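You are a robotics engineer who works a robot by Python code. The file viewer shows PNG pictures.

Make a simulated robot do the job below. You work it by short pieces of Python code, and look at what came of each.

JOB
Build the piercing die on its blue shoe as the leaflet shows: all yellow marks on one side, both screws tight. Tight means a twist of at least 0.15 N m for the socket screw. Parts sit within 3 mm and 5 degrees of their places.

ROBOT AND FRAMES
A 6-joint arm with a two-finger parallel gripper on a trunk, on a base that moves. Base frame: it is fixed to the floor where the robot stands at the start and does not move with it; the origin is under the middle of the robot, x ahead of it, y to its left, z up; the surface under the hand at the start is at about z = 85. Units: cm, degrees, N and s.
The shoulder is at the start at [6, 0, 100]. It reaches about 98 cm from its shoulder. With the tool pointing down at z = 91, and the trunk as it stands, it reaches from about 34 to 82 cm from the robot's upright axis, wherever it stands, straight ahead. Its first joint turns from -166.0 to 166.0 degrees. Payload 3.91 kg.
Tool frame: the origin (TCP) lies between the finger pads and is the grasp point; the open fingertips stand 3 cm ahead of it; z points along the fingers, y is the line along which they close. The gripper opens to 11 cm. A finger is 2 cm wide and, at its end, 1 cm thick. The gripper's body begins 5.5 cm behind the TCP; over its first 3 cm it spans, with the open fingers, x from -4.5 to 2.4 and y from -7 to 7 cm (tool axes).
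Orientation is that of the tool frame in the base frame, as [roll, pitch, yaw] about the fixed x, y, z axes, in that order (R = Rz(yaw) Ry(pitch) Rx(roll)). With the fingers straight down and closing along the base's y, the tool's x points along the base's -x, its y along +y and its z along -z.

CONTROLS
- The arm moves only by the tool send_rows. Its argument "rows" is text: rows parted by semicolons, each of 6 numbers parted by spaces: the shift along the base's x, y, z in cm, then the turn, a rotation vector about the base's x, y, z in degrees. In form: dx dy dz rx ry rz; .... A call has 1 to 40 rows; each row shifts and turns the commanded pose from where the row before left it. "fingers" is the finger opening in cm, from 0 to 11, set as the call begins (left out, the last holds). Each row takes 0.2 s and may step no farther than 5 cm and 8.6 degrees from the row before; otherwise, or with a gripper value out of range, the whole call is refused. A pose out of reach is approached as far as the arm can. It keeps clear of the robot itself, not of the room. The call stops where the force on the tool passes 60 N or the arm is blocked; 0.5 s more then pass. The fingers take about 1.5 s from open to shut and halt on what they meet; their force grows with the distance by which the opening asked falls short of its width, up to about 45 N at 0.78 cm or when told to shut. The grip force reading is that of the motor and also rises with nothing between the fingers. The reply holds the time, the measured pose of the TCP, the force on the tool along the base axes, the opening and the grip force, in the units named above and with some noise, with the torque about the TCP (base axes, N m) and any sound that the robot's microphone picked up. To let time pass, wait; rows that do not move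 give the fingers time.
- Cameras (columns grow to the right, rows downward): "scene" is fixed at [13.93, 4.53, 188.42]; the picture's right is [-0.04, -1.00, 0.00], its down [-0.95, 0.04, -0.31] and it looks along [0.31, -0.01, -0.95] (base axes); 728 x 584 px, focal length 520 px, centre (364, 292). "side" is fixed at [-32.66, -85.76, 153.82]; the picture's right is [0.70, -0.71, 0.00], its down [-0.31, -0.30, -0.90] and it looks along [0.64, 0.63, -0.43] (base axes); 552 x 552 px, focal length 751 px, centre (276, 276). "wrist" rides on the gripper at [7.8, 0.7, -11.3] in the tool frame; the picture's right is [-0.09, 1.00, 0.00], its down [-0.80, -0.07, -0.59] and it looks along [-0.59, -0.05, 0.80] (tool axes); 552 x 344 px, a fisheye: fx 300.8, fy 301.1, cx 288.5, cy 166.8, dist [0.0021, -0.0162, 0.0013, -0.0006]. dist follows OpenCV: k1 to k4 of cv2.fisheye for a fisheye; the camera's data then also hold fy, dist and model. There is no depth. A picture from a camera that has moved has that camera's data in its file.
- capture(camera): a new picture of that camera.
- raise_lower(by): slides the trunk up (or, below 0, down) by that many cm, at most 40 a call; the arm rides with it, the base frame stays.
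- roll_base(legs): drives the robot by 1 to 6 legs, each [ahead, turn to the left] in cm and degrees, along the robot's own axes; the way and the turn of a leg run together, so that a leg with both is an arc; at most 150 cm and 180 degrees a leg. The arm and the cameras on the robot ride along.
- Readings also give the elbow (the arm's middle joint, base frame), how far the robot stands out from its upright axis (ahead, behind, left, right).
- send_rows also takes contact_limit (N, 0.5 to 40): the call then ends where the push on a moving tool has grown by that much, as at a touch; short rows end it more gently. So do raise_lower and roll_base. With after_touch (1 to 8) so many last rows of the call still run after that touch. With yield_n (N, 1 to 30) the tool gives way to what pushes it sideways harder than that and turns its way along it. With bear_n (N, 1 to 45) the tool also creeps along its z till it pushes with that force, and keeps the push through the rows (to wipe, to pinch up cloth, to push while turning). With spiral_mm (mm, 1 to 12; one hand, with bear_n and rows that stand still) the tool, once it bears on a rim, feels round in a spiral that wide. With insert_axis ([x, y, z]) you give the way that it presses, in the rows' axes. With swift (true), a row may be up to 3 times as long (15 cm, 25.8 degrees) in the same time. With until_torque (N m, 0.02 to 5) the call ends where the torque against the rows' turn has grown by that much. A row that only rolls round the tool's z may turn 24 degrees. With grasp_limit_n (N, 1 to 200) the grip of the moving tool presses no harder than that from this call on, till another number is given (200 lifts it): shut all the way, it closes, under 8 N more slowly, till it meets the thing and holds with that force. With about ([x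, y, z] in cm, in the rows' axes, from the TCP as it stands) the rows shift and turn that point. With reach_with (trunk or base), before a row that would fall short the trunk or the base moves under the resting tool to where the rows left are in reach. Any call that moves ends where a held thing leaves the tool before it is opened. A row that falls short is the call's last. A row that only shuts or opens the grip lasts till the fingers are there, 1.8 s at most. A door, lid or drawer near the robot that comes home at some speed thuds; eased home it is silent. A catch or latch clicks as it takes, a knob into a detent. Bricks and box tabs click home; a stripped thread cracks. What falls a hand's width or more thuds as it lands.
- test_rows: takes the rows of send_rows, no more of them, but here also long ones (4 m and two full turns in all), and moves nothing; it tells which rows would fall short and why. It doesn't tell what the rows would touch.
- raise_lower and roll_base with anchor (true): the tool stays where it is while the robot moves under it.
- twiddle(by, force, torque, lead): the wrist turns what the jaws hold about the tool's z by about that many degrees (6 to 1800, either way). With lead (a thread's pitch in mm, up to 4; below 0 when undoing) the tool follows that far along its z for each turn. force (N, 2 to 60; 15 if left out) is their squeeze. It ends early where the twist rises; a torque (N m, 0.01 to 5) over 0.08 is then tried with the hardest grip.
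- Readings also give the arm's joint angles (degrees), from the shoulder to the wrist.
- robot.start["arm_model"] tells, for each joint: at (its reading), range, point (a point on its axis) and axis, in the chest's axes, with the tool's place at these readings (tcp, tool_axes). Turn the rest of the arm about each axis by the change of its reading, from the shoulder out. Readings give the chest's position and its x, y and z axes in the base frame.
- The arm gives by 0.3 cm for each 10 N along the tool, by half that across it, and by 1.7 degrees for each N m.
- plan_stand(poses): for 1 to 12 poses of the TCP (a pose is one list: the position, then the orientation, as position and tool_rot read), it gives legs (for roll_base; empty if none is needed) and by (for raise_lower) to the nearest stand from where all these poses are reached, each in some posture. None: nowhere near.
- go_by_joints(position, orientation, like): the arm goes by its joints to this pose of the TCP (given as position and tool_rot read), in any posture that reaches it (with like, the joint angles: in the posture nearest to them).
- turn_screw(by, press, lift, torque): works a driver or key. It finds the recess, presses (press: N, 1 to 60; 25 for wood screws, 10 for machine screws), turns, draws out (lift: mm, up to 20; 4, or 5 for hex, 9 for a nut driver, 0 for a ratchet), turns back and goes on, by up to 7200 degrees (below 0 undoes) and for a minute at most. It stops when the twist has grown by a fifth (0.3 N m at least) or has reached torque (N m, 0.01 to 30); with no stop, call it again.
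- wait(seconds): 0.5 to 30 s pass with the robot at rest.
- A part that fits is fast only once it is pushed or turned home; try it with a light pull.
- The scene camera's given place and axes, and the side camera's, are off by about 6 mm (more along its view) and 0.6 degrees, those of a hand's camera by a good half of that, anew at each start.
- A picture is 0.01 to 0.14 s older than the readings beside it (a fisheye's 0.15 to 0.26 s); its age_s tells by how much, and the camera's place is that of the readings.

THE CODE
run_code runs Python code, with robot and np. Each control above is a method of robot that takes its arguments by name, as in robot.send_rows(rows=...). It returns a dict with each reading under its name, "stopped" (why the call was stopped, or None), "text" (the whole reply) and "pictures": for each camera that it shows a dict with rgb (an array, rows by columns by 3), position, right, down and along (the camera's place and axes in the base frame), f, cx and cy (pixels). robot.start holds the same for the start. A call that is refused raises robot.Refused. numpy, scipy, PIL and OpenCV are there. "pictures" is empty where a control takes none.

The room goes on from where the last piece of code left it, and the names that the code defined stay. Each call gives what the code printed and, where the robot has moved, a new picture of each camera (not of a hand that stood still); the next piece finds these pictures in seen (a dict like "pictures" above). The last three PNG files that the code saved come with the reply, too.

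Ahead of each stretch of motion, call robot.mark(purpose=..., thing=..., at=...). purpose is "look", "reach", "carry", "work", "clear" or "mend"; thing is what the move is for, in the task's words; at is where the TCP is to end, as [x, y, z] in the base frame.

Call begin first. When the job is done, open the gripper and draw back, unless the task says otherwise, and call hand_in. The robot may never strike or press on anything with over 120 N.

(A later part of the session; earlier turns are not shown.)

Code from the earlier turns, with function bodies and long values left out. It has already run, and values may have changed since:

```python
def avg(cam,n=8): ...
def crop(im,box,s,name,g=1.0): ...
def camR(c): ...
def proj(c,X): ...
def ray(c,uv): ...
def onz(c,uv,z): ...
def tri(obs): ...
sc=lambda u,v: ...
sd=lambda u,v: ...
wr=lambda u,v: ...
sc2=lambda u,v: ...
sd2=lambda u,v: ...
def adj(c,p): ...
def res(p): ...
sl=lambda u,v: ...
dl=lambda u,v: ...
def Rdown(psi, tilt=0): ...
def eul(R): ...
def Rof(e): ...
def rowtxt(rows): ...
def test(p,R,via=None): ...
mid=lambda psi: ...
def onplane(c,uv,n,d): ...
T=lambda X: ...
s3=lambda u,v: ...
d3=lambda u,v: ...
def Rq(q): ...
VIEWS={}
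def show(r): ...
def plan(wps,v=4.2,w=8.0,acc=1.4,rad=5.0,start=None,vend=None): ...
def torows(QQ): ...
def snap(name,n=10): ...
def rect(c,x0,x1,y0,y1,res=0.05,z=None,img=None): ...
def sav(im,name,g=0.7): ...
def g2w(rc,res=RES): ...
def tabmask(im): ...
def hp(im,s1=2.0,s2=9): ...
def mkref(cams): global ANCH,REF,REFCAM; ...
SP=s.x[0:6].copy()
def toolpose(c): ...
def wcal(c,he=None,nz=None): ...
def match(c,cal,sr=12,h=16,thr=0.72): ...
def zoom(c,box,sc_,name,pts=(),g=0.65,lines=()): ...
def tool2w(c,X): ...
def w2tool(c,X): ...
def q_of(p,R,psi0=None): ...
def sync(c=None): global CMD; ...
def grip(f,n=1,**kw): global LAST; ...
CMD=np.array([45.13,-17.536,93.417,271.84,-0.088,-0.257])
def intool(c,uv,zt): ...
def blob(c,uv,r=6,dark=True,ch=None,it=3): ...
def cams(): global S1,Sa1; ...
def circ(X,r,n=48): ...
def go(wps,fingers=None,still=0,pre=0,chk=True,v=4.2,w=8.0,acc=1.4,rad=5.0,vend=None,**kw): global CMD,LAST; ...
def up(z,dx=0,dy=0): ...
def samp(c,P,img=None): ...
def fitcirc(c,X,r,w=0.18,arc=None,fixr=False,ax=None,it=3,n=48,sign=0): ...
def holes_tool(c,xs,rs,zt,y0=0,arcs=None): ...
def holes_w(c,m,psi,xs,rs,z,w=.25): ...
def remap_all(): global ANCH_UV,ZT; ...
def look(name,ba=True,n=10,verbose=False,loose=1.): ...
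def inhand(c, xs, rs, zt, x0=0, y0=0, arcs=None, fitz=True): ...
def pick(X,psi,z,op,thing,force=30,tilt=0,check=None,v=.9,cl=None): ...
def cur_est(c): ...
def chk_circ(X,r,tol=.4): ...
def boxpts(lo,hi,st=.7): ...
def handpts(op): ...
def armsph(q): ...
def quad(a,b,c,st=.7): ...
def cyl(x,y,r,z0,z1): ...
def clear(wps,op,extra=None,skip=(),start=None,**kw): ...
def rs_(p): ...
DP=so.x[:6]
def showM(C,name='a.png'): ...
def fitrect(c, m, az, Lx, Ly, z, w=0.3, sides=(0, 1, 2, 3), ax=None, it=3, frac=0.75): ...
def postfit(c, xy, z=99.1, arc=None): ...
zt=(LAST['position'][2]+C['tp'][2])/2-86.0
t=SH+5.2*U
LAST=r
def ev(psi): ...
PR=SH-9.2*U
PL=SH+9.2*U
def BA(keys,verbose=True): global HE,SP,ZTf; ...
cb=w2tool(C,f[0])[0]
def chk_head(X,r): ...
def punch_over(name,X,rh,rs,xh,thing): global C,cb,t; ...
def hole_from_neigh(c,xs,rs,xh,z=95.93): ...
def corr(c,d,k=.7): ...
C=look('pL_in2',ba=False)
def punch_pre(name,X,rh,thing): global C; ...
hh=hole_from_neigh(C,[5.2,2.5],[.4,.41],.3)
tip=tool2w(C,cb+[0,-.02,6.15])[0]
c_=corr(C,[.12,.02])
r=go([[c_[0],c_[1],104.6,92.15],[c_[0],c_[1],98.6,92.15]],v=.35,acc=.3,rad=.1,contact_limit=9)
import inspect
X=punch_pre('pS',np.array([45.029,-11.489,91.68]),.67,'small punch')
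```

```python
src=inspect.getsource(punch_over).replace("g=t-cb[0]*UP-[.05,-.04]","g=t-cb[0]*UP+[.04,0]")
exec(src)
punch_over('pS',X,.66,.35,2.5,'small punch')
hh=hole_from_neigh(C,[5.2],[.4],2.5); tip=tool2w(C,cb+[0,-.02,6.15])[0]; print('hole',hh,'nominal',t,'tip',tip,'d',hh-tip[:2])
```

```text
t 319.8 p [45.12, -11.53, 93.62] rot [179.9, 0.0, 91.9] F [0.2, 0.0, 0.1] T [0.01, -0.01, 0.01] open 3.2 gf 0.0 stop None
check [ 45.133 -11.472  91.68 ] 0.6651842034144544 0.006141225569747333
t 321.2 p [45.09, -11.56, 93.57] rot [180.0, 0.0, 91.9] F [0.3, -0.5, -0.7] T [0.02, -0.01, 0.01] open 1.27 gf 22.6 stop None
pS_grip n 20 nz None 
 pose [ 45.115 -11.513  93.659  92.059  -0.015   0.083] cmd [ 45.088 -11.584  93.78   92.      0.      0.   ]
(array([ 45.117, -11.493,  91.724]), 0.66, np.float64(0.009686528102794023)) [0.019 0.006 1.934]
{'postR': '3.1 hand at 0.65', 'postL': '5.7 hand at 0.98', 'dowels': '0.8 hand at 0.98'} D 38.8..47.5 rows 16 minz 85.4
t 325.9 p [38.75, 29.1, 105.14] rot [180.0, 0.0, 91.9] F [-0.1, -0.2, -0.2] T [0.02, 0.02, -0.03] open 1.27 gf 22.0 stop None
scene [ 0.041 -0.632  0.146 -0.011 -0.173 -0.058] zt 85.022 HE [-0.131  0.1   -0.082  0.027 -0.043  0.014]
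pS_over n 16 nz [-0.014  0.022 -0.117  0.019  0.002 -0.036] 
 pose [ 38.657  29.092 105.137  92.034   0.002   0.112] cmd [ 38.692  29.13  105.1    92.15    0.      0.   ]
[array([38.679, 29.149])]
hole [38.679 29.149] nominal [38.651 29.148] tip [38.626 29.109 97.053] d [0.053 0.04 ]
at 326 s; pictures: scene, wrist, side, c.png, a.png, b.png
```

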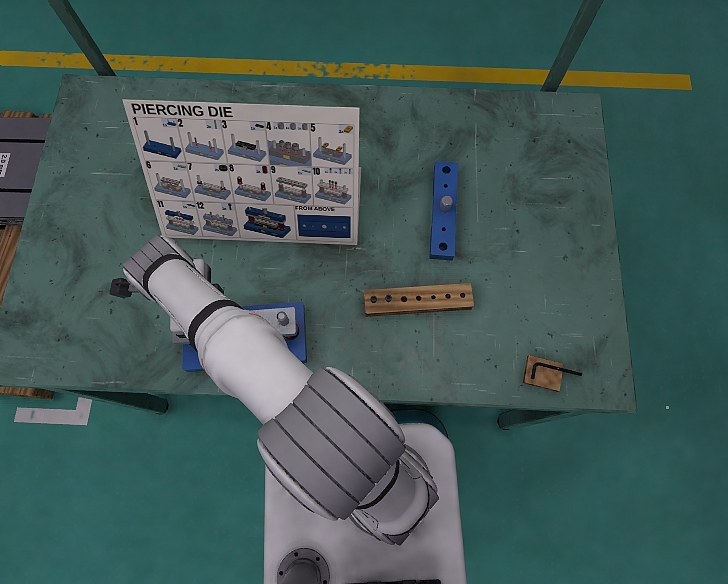

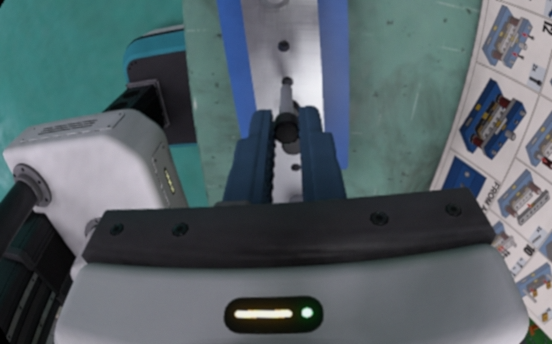

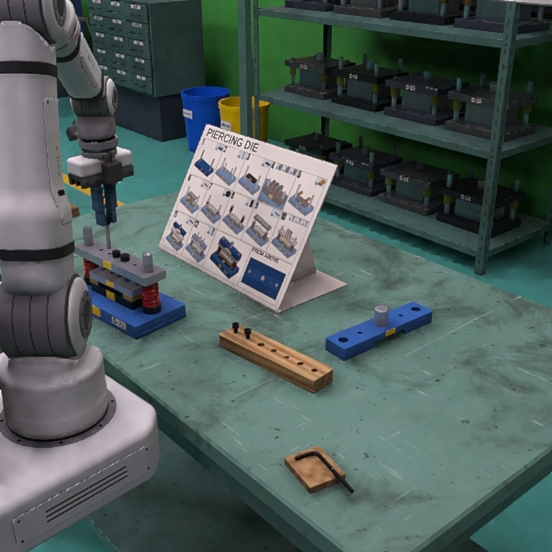

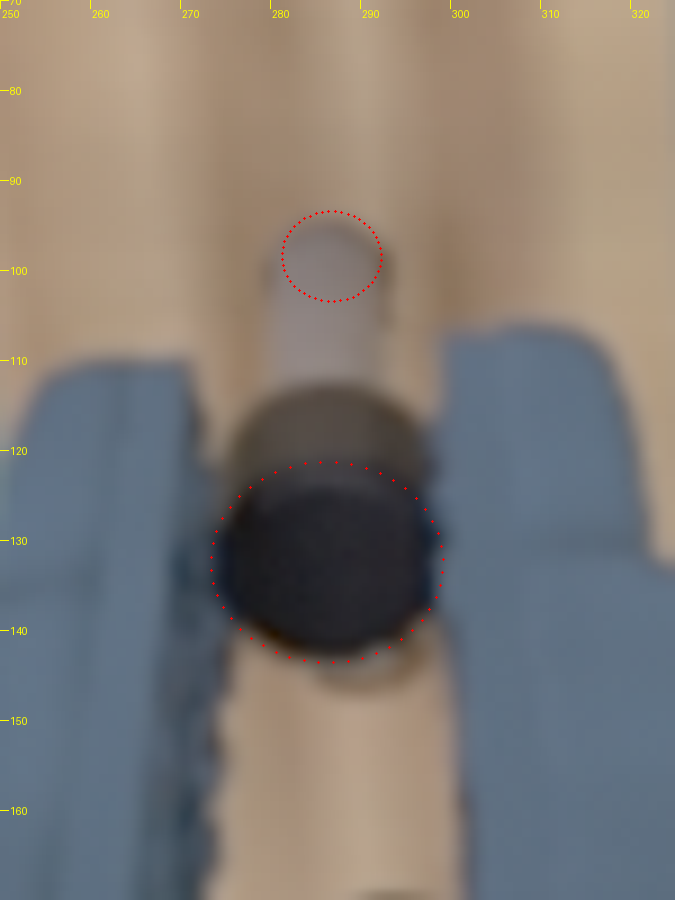

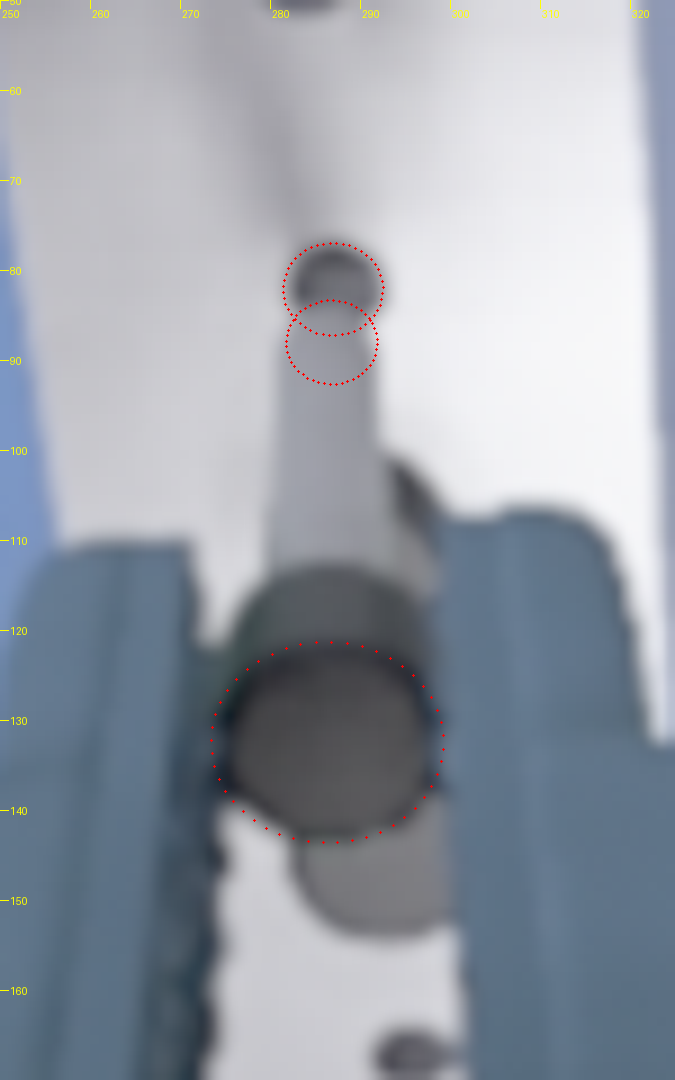

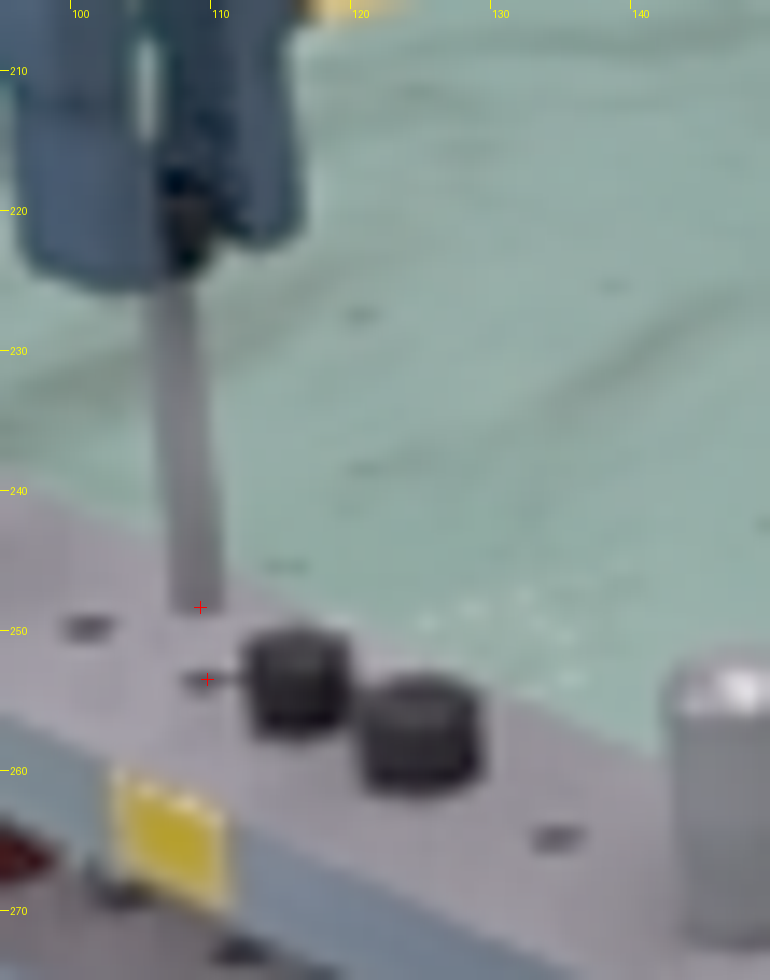

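```python
c_=corr(C,[.06,.03],k=.6)
r=go([[c_[0],c_[1],104.5,92.15],[c_[0],c_[1],98.5,92.15]],v=.35,acc=.3,rad=.1,contact_limit=8)
```

```text
err [ 0.002 -0.035] want [38.754 29.125] cmd [38.753 29.146]
t 330.5 p [38.65, 29.12, 99.0] rot [179.9, 0.0, 91.9] F [0.0, -0.3, 1.9] T [-0.01, 0.03, 0.04] open 1.27 gf 22.5 stop stopped in row 20: the force on the tool changed by as much as was asked; the commanded pose now lies on the row's line, as far along as the tool got
at 331 s; pictures: scene, wrist, side
```

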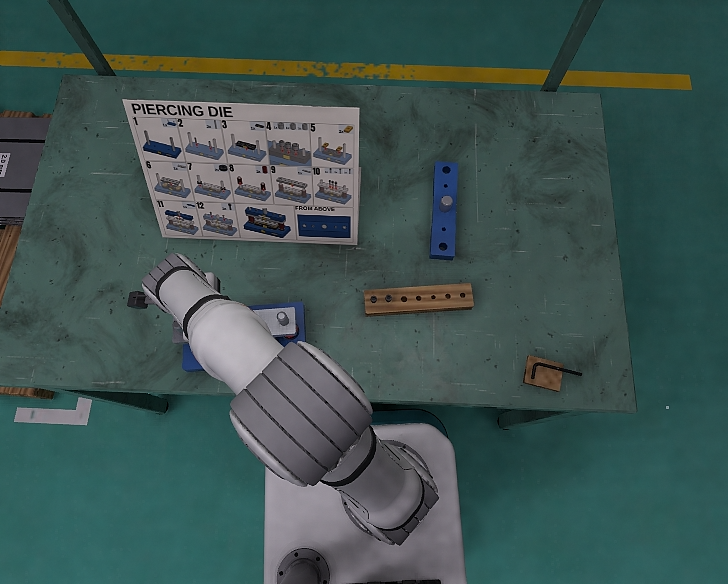

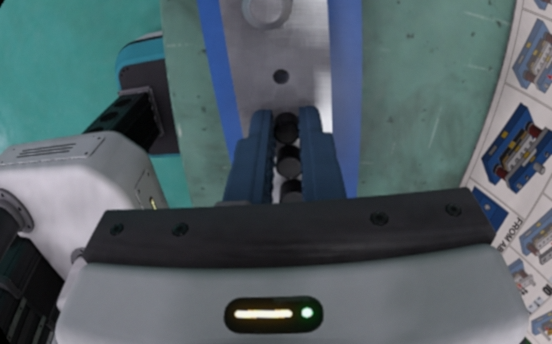

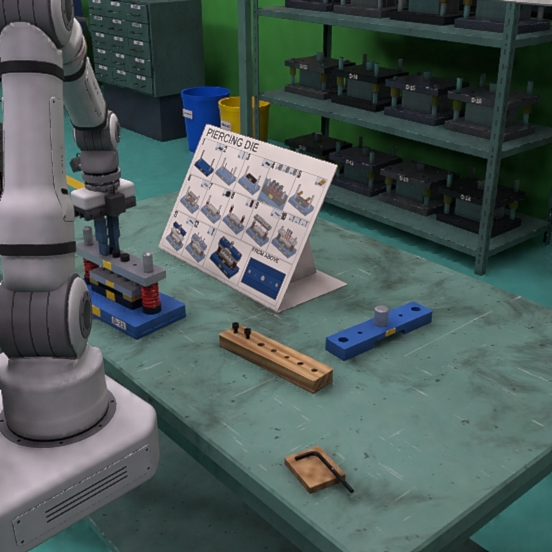

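```python
TS=np.array([65.28,-15.72])
W=[up(107.5),[46,-3,106,130],[TS[0],TS[1],102,172.7],[TS[0],TS[1],96.3,172.7]]; RD=[3.5,10,3]
clear(W,7.2,rad=RD)
print(robot.test_rows(rows=rowtxt(torows(plan(W,4.2,8,1.4,RD,vend=.5))))['text'][:300])
print(len(plan(W,4.2,8,1.4,RD,vend=.5)))
```

```text
{'postR': '4.8 hand at 0.31', 'postL': '5.9 hand at 0.07', 'shank': '3.6 hand at 0.98', 'dowels': '1.0 hand at 0.00', 'top': '5.9 hand at 0.98'} D 41.5..60.1 rows 19 minz 93.3
every row is in reach
23
at 331 s; pictures: scene, wrist, side
```

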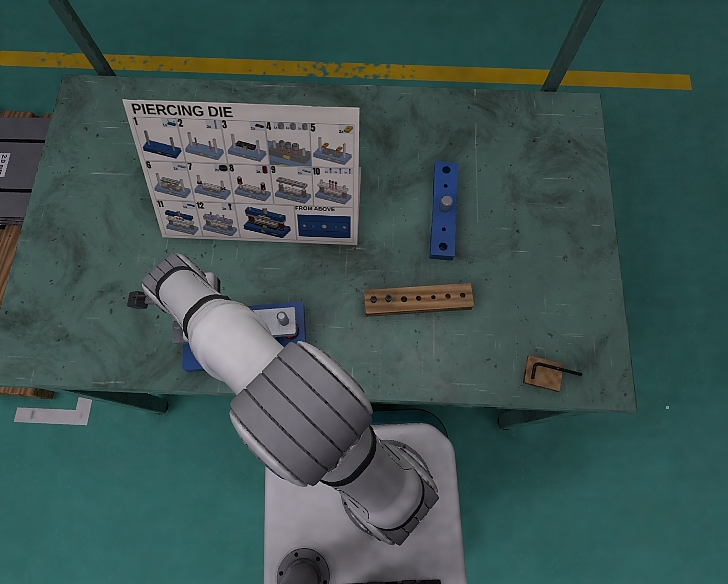

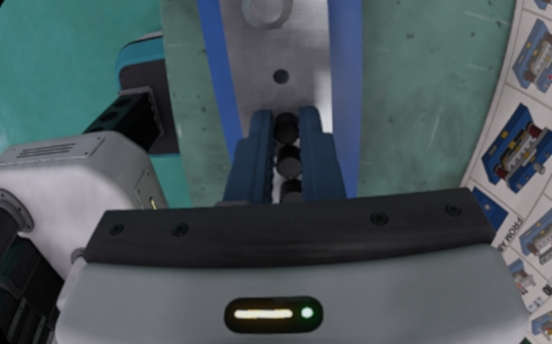

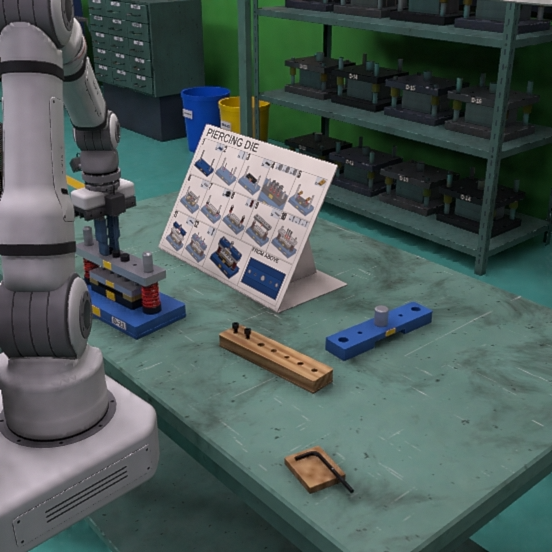

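```python
robot.mark(purpose='clear',thing='small punch',at=[38.7,29.1,107])
grip(2.6)
robot.mark(purpose='reach',thing='top shoe',at=[TS[0],TS[1],88.3])
go(W,rad=RD,vend=.5,still=3,fingers=7.2)
C=look('top_pre')
m,ps=holes_w(C,TS,172.7,[5.2,-5.2,-9.2],[.42,.42,.93],87.45)
sh=fitcirc(C,np.r_[m[:2],90.57],1.2,w=.3); print(sh)
u=np.r_[ev(ps)[:2],0]
zoom(C,(220,0,360,220),5,'a.png',lines=[proj(C,circ(m+x*u,r)) for x,r in [(5.2,.42),(-5.2,.42),(-9.2,.93)]]+[proj(C,circ(sh[0],sh[1]))],g=.7)
```

```text
t 331.3 p [38.87, 29.14, 98.98] rot [180.0, 0.0, 91.9] F [0.6, 0.3, 0.1] T [-0.02, 0.0, 0.0] open 2.6 gf 0.0 stop None
t 336.4 p [65.35, -15.75, 96.28] rot [-179.9, -0.1, 172.5] F [-0.8, -0.5, 0.3] T [0.02, -0.05, 0.0] open 7.19 gf 0.1 stop None
scene [ 0.054 -0.63   0.144 -0.012 -0.166 -0.059] zt 85.022 HE [-0.133  0.1   -0.08   0.029 -0.043  0.016]
top_pre n 27 nz [ 0.081 -0.041  0.048 -0.033 -0.013 -0.033] 
 pose [ 65.242 -15.74   96.262 172.584  -0.111   0.189] cmd [ 65.28 -15.72  96.3  172.7    0.     0.  ]
hole 5.2 [ 60.093 -15.072  87.45 ] 0.432 0.0026
hole -5.2 [ 70.393 -16.42   87.45 ] 0.418 0.0054
hole -9.2 [ 74.359 -16.95   87.45 ] 0.893 0.0066
mid [ 65.244 -15.748  87.45 ] psi 172.50738365762277 scale 0.9991251849236868
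(array([ 65.195, -15.73 ,  90.57 ]), np.float64(1.2276688046108855), np.float64(0.012000188543782597))
at 336 s; pictures: scene, wrist, side, a.png
```

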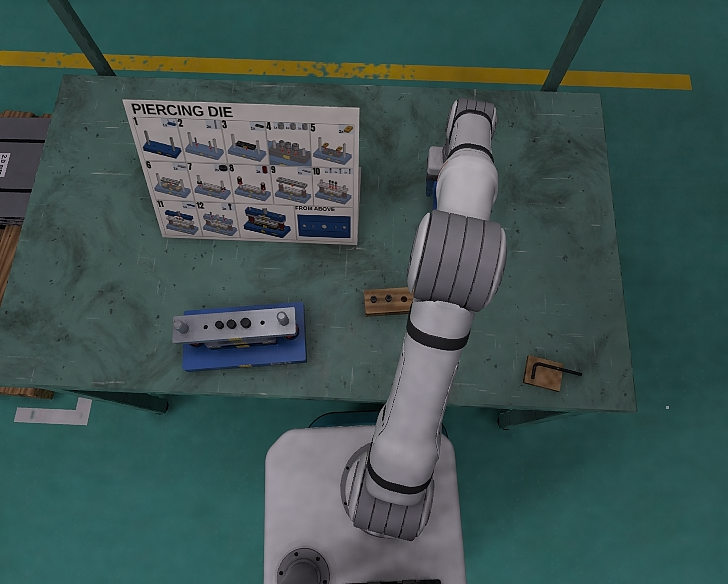

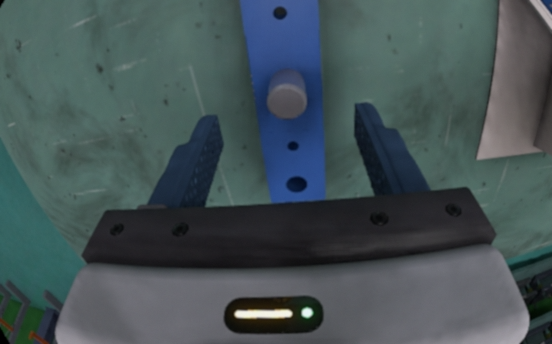

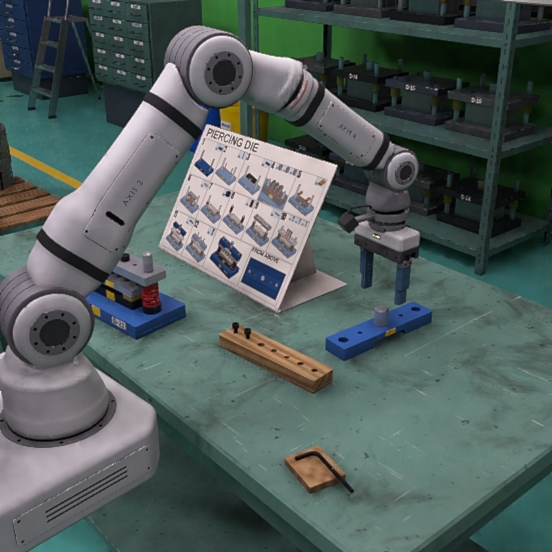

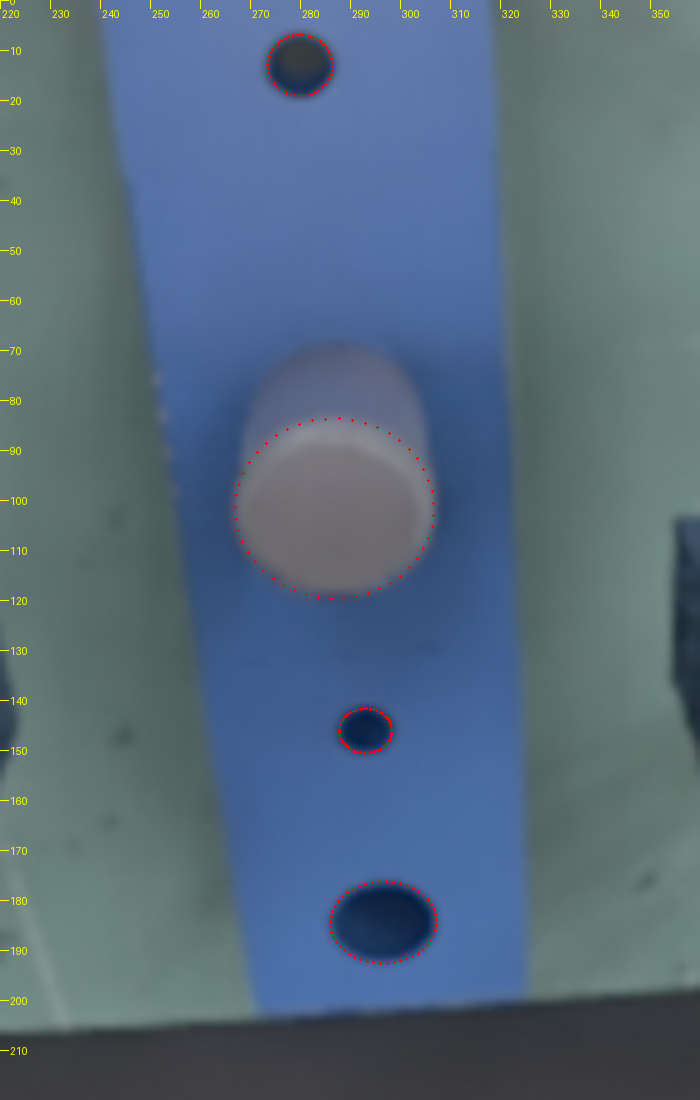

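```python
Dn,_=avg('side',10); Dn1=adj(Dn,DP)
v=np.array([-u[1],u[0],0])  # +v: towards -y
print(v)
L=[proj(Dn1,np.array([np.r_[m[:2],z]+s*u+2.5*v for s in np.linspace(-11.2,11.2,60)])) for z in (85.02,87.45)]
zoom(Dn1,(318,292,442,368),9,'a.png',lines=L,g=.7)
zoom(Dn1,(60,225,195,345),8,'b.png',g=.7)
```

```text
[-0.13  -0.991  0.   ]
at 336 s; pictures: a.png, b.png
```

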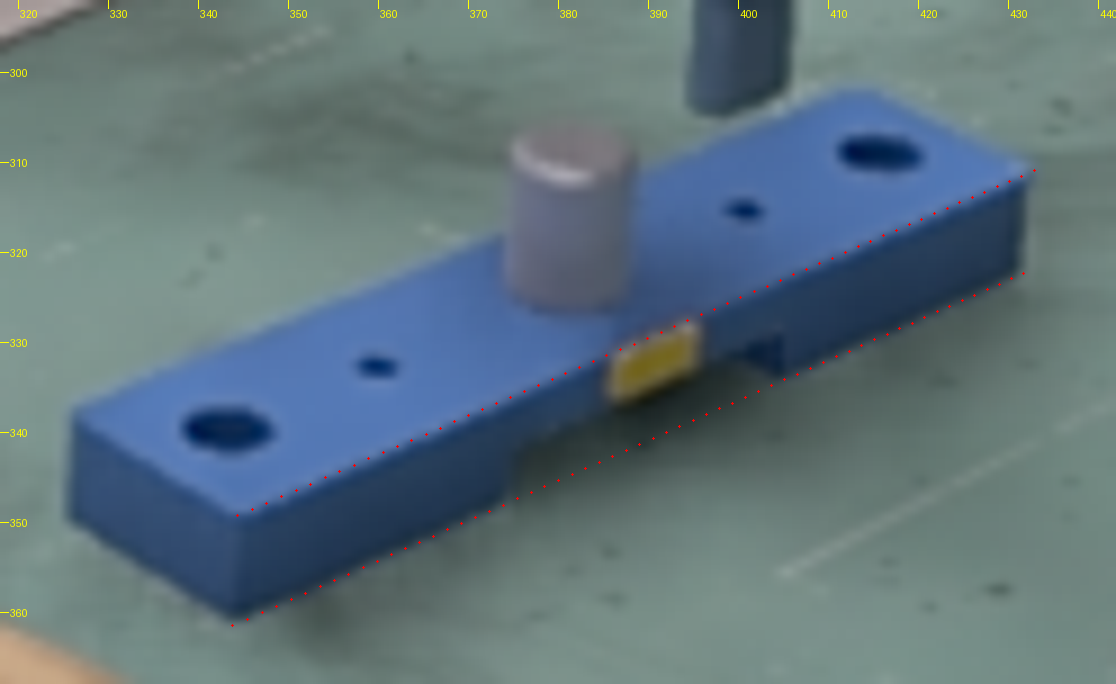

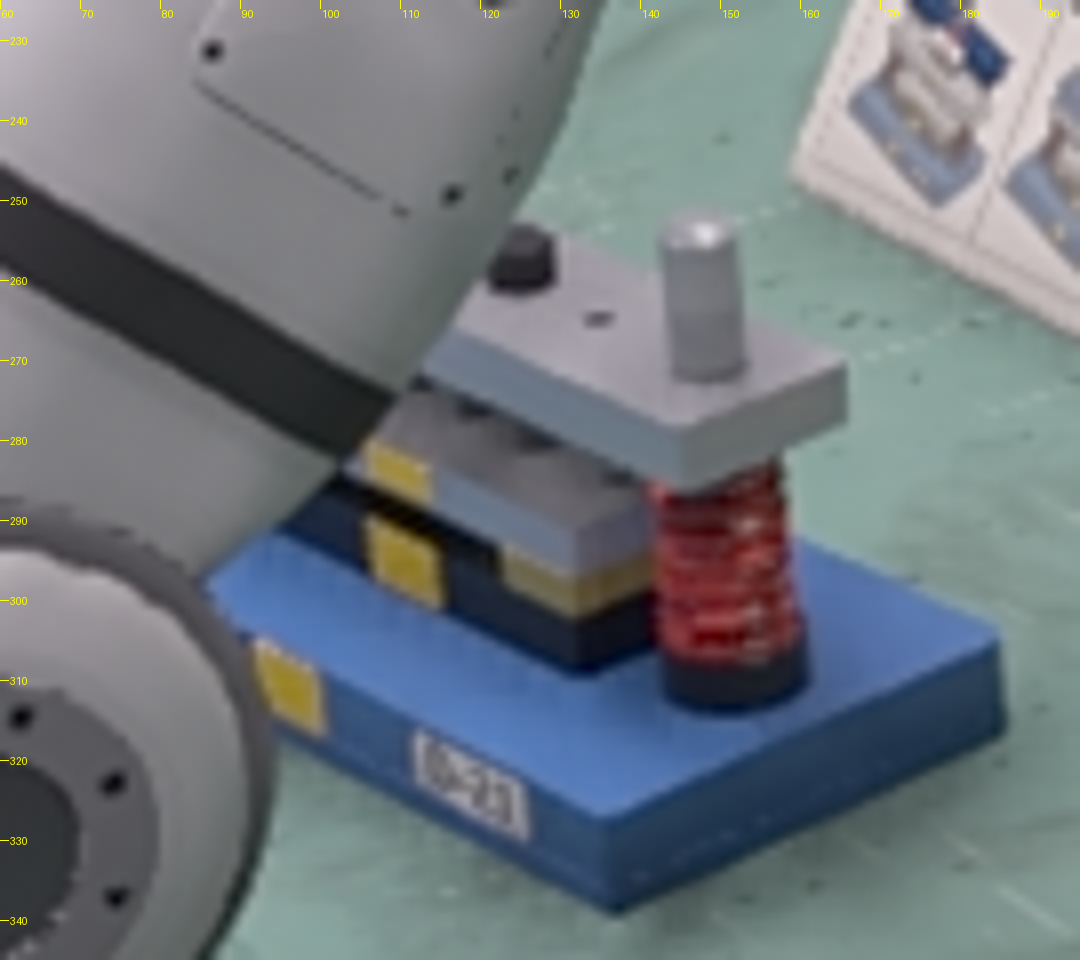

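```python
err=cur_est(C)[:2]-CMD[:2]; print(err)
r=pick(m[:2]-.5*err,172.65,88.45,7.2,'top shoe',200,check=chk_circ(m-5.2*u,.42),v=.9,cl=8)
C=look('top_grip',ba=False)
zt=(LAST['position'][2]+C['tp'][2])/2-87.45
cb,yaw=inhand(C,[-5.2,-9.2],[.42,.9],zt,fitz=False)
sh=fitcirc(C,tool2w(C,[0,0,zt-3.12])[0],1.22,w=.3); print(w2tool(C,sh[0]),sh[1:])
zoom(C,(200,0,380,220),5,'a.png',lines=[proj(C,tool2w(C,circ(cb+[x,0,0],r))) for x,r in [(5.2,.42),(-5.2,.42),(-9.2,.9)]]+[proj(C,circ(sh[0],sh[1]))],g=.7)
```

```text
[ 0.005 -0.024]
t 340.1 p [65.23, -15.87, 88.39] rot [-179.9, -0.1, 172.5] F [-0.6, 0.6, -0.4] T [0.01, 0.01, 0.0] open 7.19 gf 0.0 stop None
check [ 70.469 -16.453  87.45 ] 0.40697880706894124 0.036245263214222445
Traceback (most recent call last):
  File "code95", line 2, in <module>
    r=pick(m[:2]-.5*err,172.65,88.45,7.2,'top shoe',200,check=chk_circ(m-5.2*u,.42),v=.9,cl=8)
  File "code32", line 8, in pick
    c=wcal(snap('_tmp',4)); VIEWS.pop('_tmp'); assert check(c),'part not where expected'
                                                      ~~~~~^^^
AssertionError: part not where expected
at 340 s; pictures: scene, wrist, side
```

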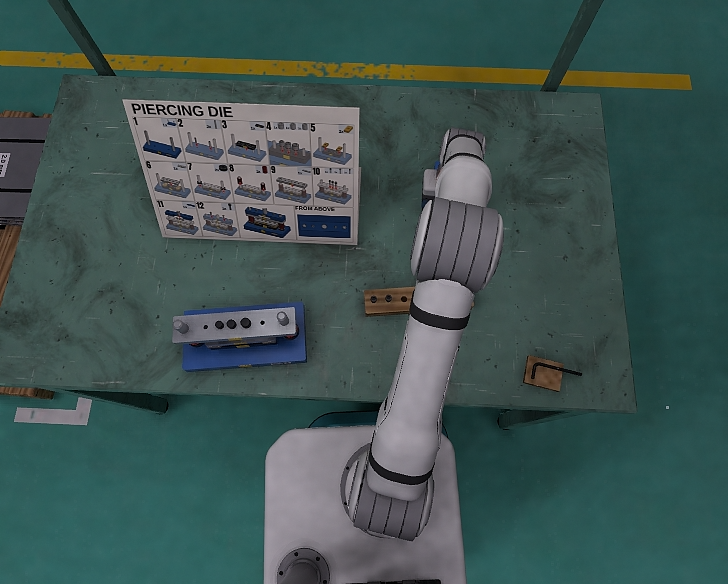

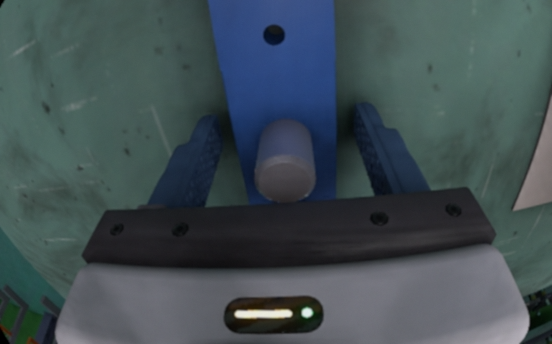

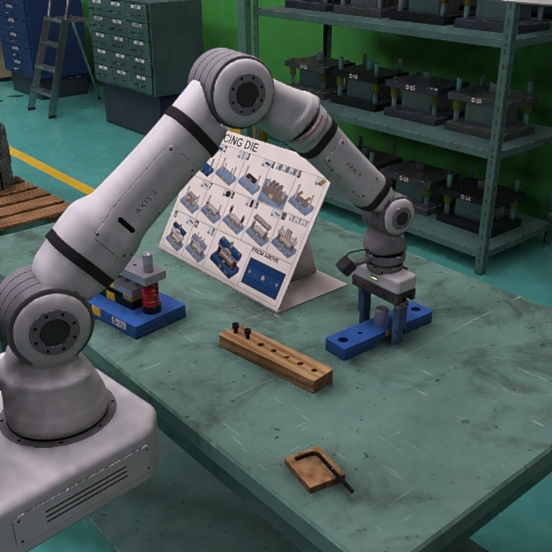

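```python
c=wcal(snap('_tmp',4)); VIEWS.pop('_tmp'); assert chk_circ(m+5.2*u,.42)(c)
grip(0,grasp_limit_n=200)
C=look('top_grip',ba=False)
zt=(LAST['position'][2]+C['tp'][2])/2-87.45
h=fitcirc(C,tool2w(C,[5.2,0,zt])[0],.42,w=.25); print(w2tool(C,h[0]),h)
sh=fitcirc(C,tool2w(C,[0,0,zt-3.12])[0],1.22,w=.3); print(w2tool(C,sh[0]),sh)
zoom(C,(190,0,370,220),5,'a.png',lines=[proj(C,circ(h[0],h[1])),proj(C,circ(sh[0],sh[1]))]+[proj(C,tool2w(C,np.c_[np.linspace(-5,8,60),np.full(60,y),np.full(60,zt)])) for y in(-2.5,2.5)],g=.7)
```

```text
check [ 60.015 -15.118  87.45 ] 0.43582599851717124 0.0016569223792482358
t 341.4 p [65.26, -15.87, 88.37] rot [-179.9, -0.1, 172.5] F [-0.1, 1.3, -0.4] T [0.01, 0.11, 0.05] open 4.9 gf 44.7 stop None
top_grip n 18 nz None 
 pose [ 65.264 -15.793  88.359 172.638  -0.17    0.149] cmd [ 65.241 -15.736  88.45  172.65    0.      0.   ]
[[5.209 0.024 0.914]] (array([ 60.097, -15.104,  87.46 ]), np.float64(0.4403925787591958), np.float64(0.0016690912840194043))
[[ 0.122  0.017 -2.205]] (array([ 65.152, -15.755,  90.564]), np.float64(1.2309827010611187), np.float64(0.010786290220049686))
at 341 s; pictures: scene, wrist, side, a.png
```

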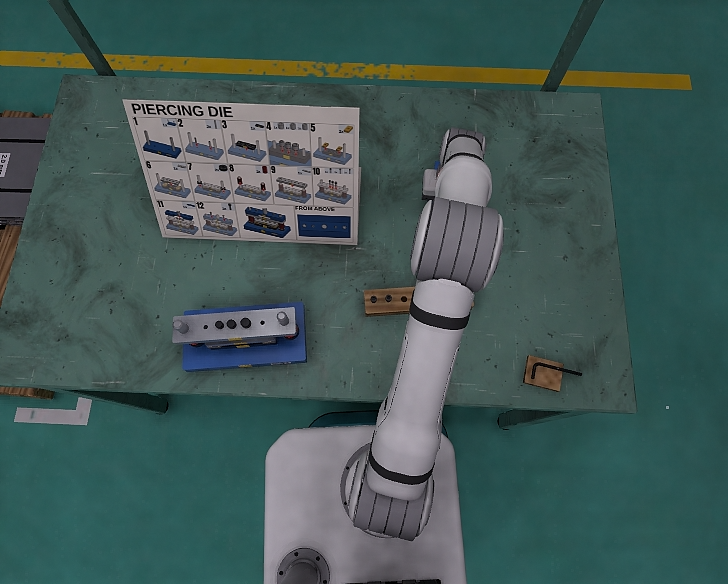

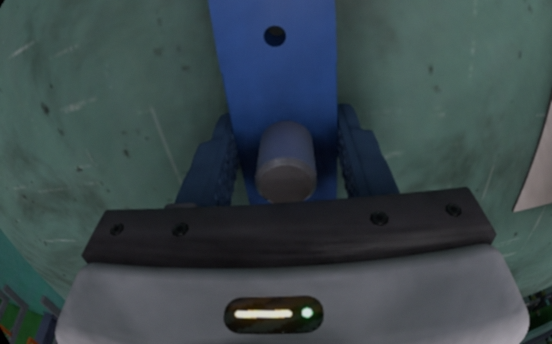

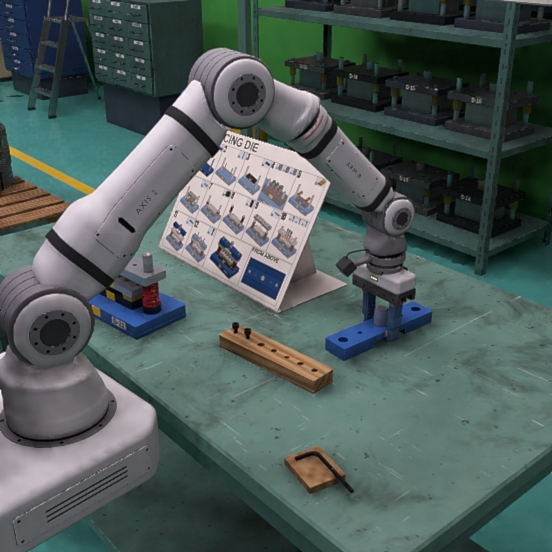

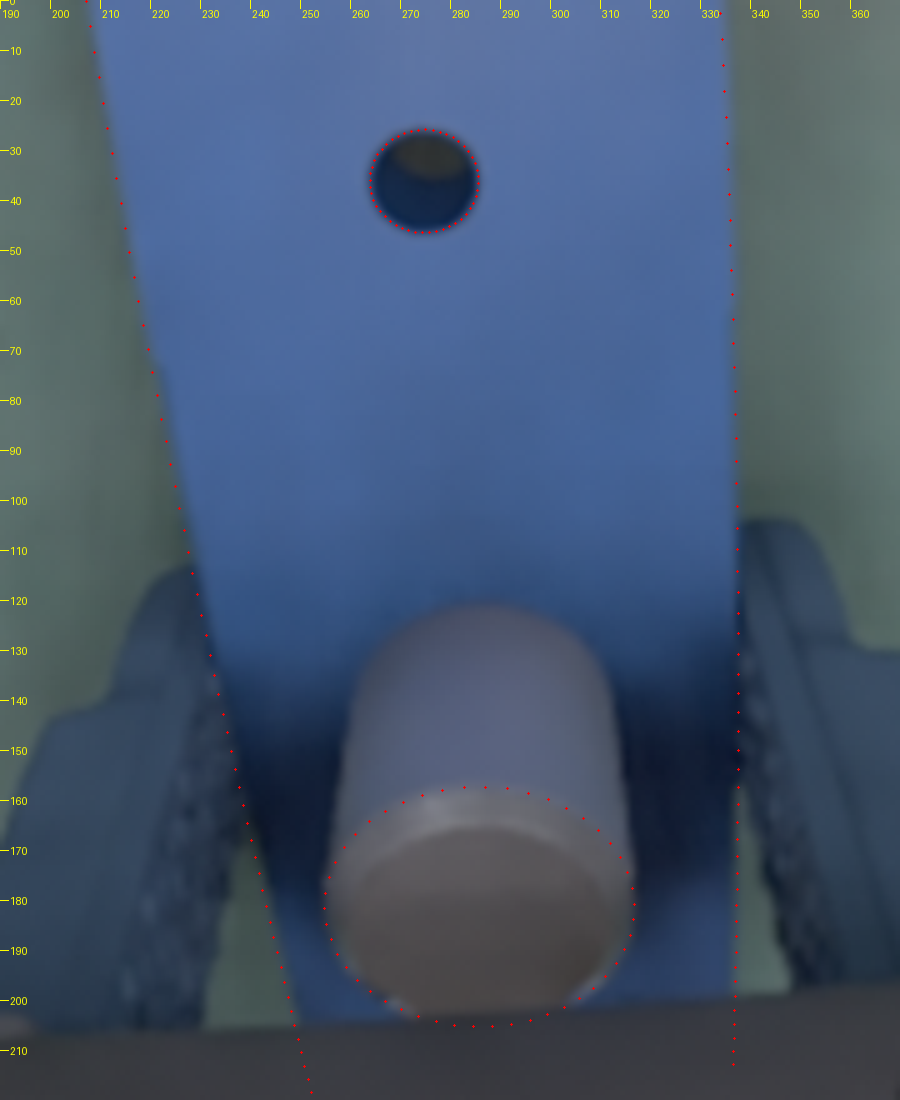

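```python
cb=np.array([.01,.02,.914])
ext=np.array([[x,y,z] for x in np.linspace(-11.2,11.2,24) for y in(-2.5,0,2.5) for z in (.9,3.35)])
T=np.array([38.76,26.64])
W=[up(97),[48,-4,107.5,135],[T[0]+1,T[1]-6,108,92.3],[T[0],T[1],107.5,92.3],[T[0],T[1],104.4,92.3]]; RD=[5,10,4,2]
clear(W,4.9,extra=ext,rad=RD,skip=('top','shank'),v=3.2,w=6,acc=.8)
print(len(plan(W,3.2,6,.8,RD,vend=.4)))
```

```text
{'postR': '1.9 hand at 0.99', 'postL': '1.9 hand at 0.99', 'rack': '5.9 hand at 0.26', 'dowels': '5.2 hand at 0.99'} D 42.4..58.8 rows 25 minz 85.1
27
at 341 s; pictures: none, as the robot has not moved
```

```python
robot.mark(purpose='carry',thing='top shoe',at=[T[0],T[1],99.3])
go(W,rad=RD,v=3.2,w=6,acc=.8,vend=.4,still=3)
C=look('top_over')
h=fitcirc(C,tool2w(C,cb+[5.2,0,0])[0],.43,w=.25); print(w2tool(C,h[0]),h)
sh=fitcirc(C,tool2w(C,cb+[0.1,0,-3.12])[0],1.22,w=.3); print(w2tool(C,sh[0]),sh)
print('holes bottom',tool2w(C,cb+[9.2,0,2.43]),tool2w(C,cb+[-9.2,0,2.43]),PL,PR)
Dn,_=avg('side',8); Dn1=adj(Dn,DP)
S,_=avg('scene',8); S1=adj(S,SP)
def ov(c): return [proj(c,tool2w(C,circ(cb+[x,0,0],.9))) for x in(-9.2,9.2)]+[proj(c,circ(np.r_[p[:2],99.3],.88)) for p in(PL,PR)]+[proj(c,tool2w(C,np.array([cb+[x,y,z] for x in np.linspace(-11.2,11.2,50)]))) for y,z in[(-2.5,0),(-2.5,2.43),(2.5,0)]]
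zoom(Dn1,(65,190,185,300),9,'a.png',lines=ov(Dn1),g=.7)
zoom(S1,(150,285,320,375),7,'b.png',lines=ov(S1),g=.7)
```

```text
t 347.3 p [38.81, 26.47, 104.34] rot [179.8, 0.1, 92.2] F [-0.5, -0.4, -6.6] T [0.03, -0.01, 0.02] open 4.9 gf 44.9 stop None
scene [ 0.055 -0.629  0.15  -0.012 -0.165 -0.062] zt 85.022 HE [-0.133  0.101 -0.082  0.029 -0.046  0.02 ]
top_over n 10 nz [-0.052 -0.123  0.063 -0.067  0.002 -0.006] 
 pose [ 38.839  26.606 104.355  92.288   0.092  -0.131] cmd [ 38.76  26.64 104.4   92.3    0.     0.  ]
[[5.207 0.026 0.914]] (array([ 38.659,  31.809, 103.433]), np.float64(0.4452745704509135), np.float64(0.0027599816320843353))
[[ 0.13   0.025 -2.206]] (array([ 38.854,  26.74 , 106.561]), np.float64(1.210677220949592), np.float64(0.014671892068892856))
holes bottom [[ 38.499  35.804 100.996]] [[ 39.234  17.419 101.026]] [38.419 35.823] [39.141 17.437]
at 347 s; pictures: scene, wrist, side, a.png, b.png
```

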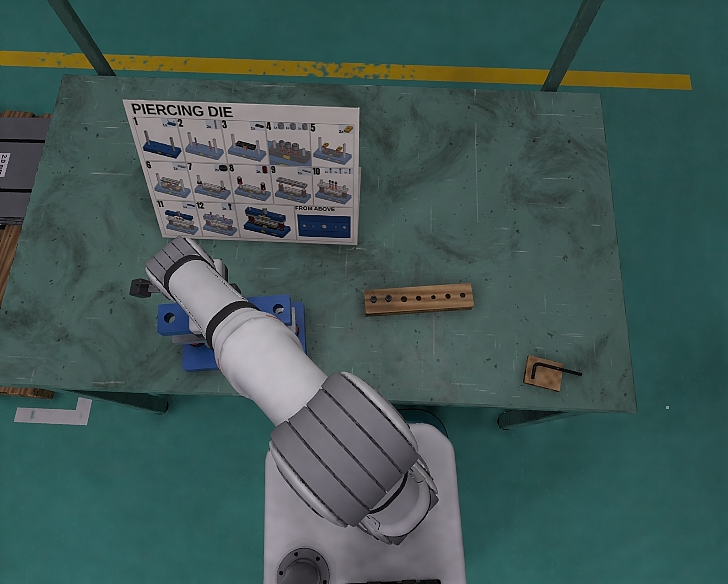

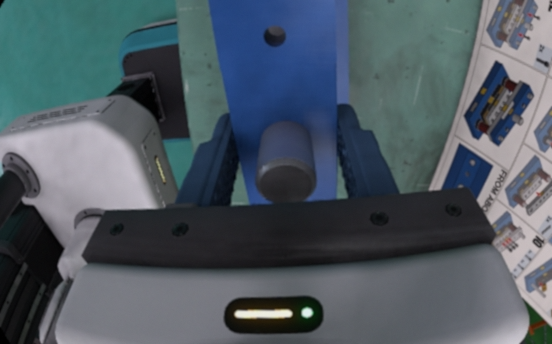

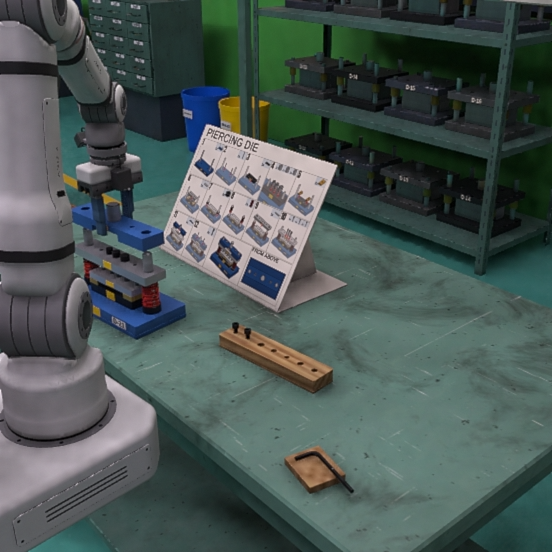

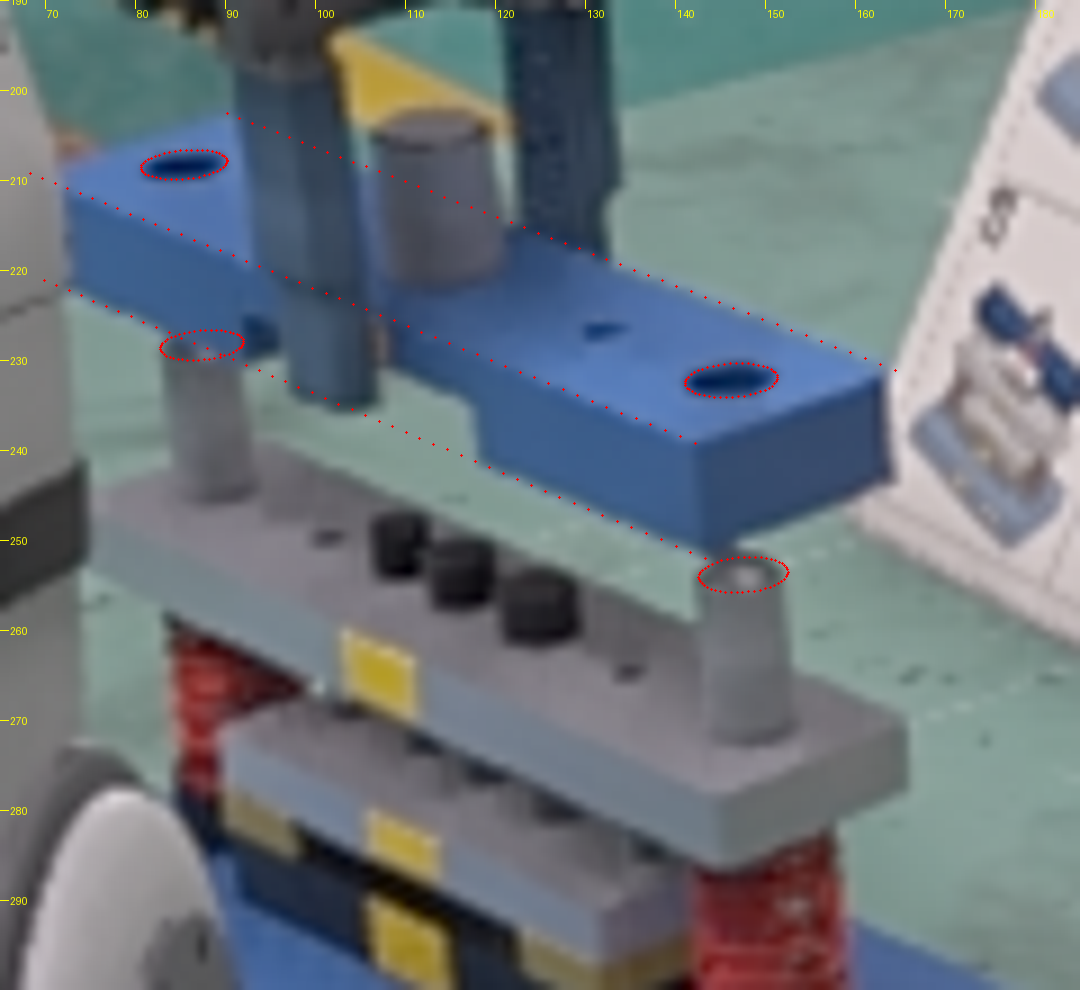

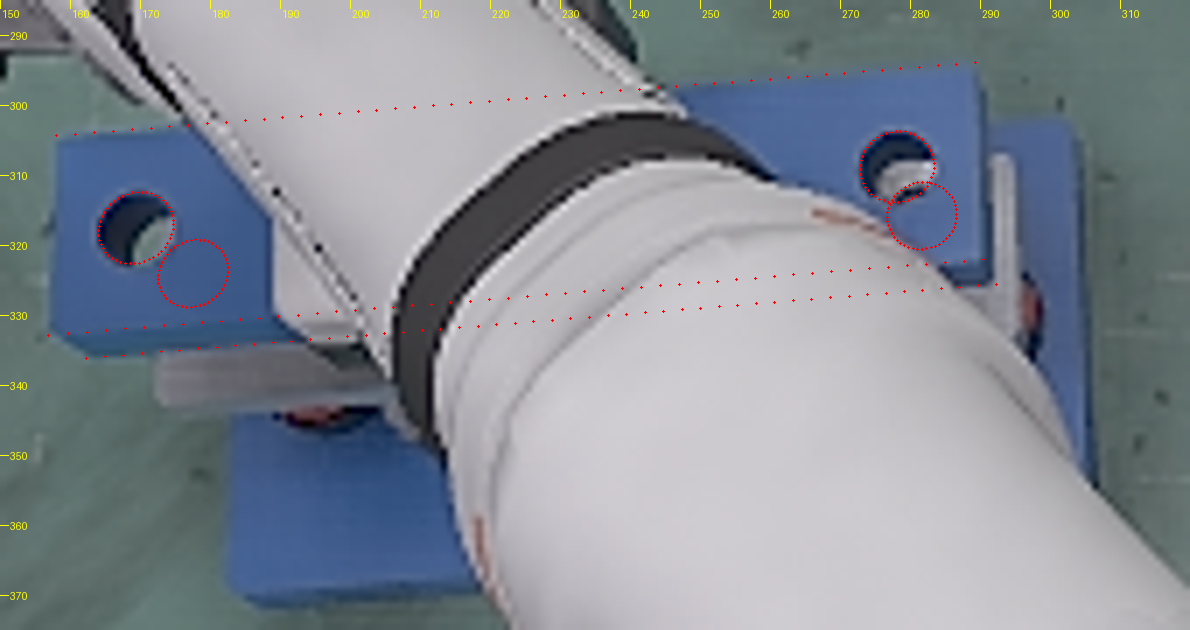

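```python
for x,p in((9.2,PL),(-9.2,PR)):
    X0=tool2w(C,cb+[x,0,0])[0]; f=fitcirc(S1,X0,.9,w=.35,arc=(-60,150)); f2=fitcirc(S1,X0,.9,w=.35,fixr=True); print(X0,f,f2,'d',p[:2]-f2[0][:2])
r=robot.wait(seconds=.5) if False else None
print(cur_est(C))
```

```text
[ 38.493  35.808 103.426] (array([ 38.454,  35.817, 103.426]), np.float64(0.8973693816613243), np.float64(0.008863506856288419)) (array([ 38.441,  35.801, 103.426]), 0.9, np.float64(0.015604326155928662)) d [-0.022  0.022]
[ 39.228  17.423 103.456] (array([ 39.179,  17.427, 103.456]), np.float64(0.9172595180983373), np.float64(0.008711771670442015)) (array([ 39.201,  17.428, 103.456]), 0.9, np.float64(0.012702905789783836)) d [-0.06   0.009]
[ 38.827  26.552 104.349  92.288   0.092  -0.131]
at 347 s; pictures: none, as the robot has not moved
```

```python
c_=corr(C,[-.06,.04],k=.7)
r=go([[c_[0],c_[1],103.6,92.3],[c_[0],c_[1],98.0,92.3]],v=.35,acc=.3,rad=.1,contact_limit=11)
print(CMD)
```

```text
err [ 0.067 -0.088] want [38.767 26.592] cmd [38.72  26.653]
t 351.4 p [38.67, 26.67, 99.21] rot [179.9, 0.1, 92.2] F [-0.1, -4.6, -5.6] T [0.38, 0.1, 0.05] open 4.9 gf 44.8 stop stopped in row 18: the force on the tool changed by as much as was asked; the commanded pose now lies on the row's line, as far along as the tool got
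[38.72  26.653 99.208 92.3    0.     0.   ]
at 351 s; pictures: scene, wrist, side
```

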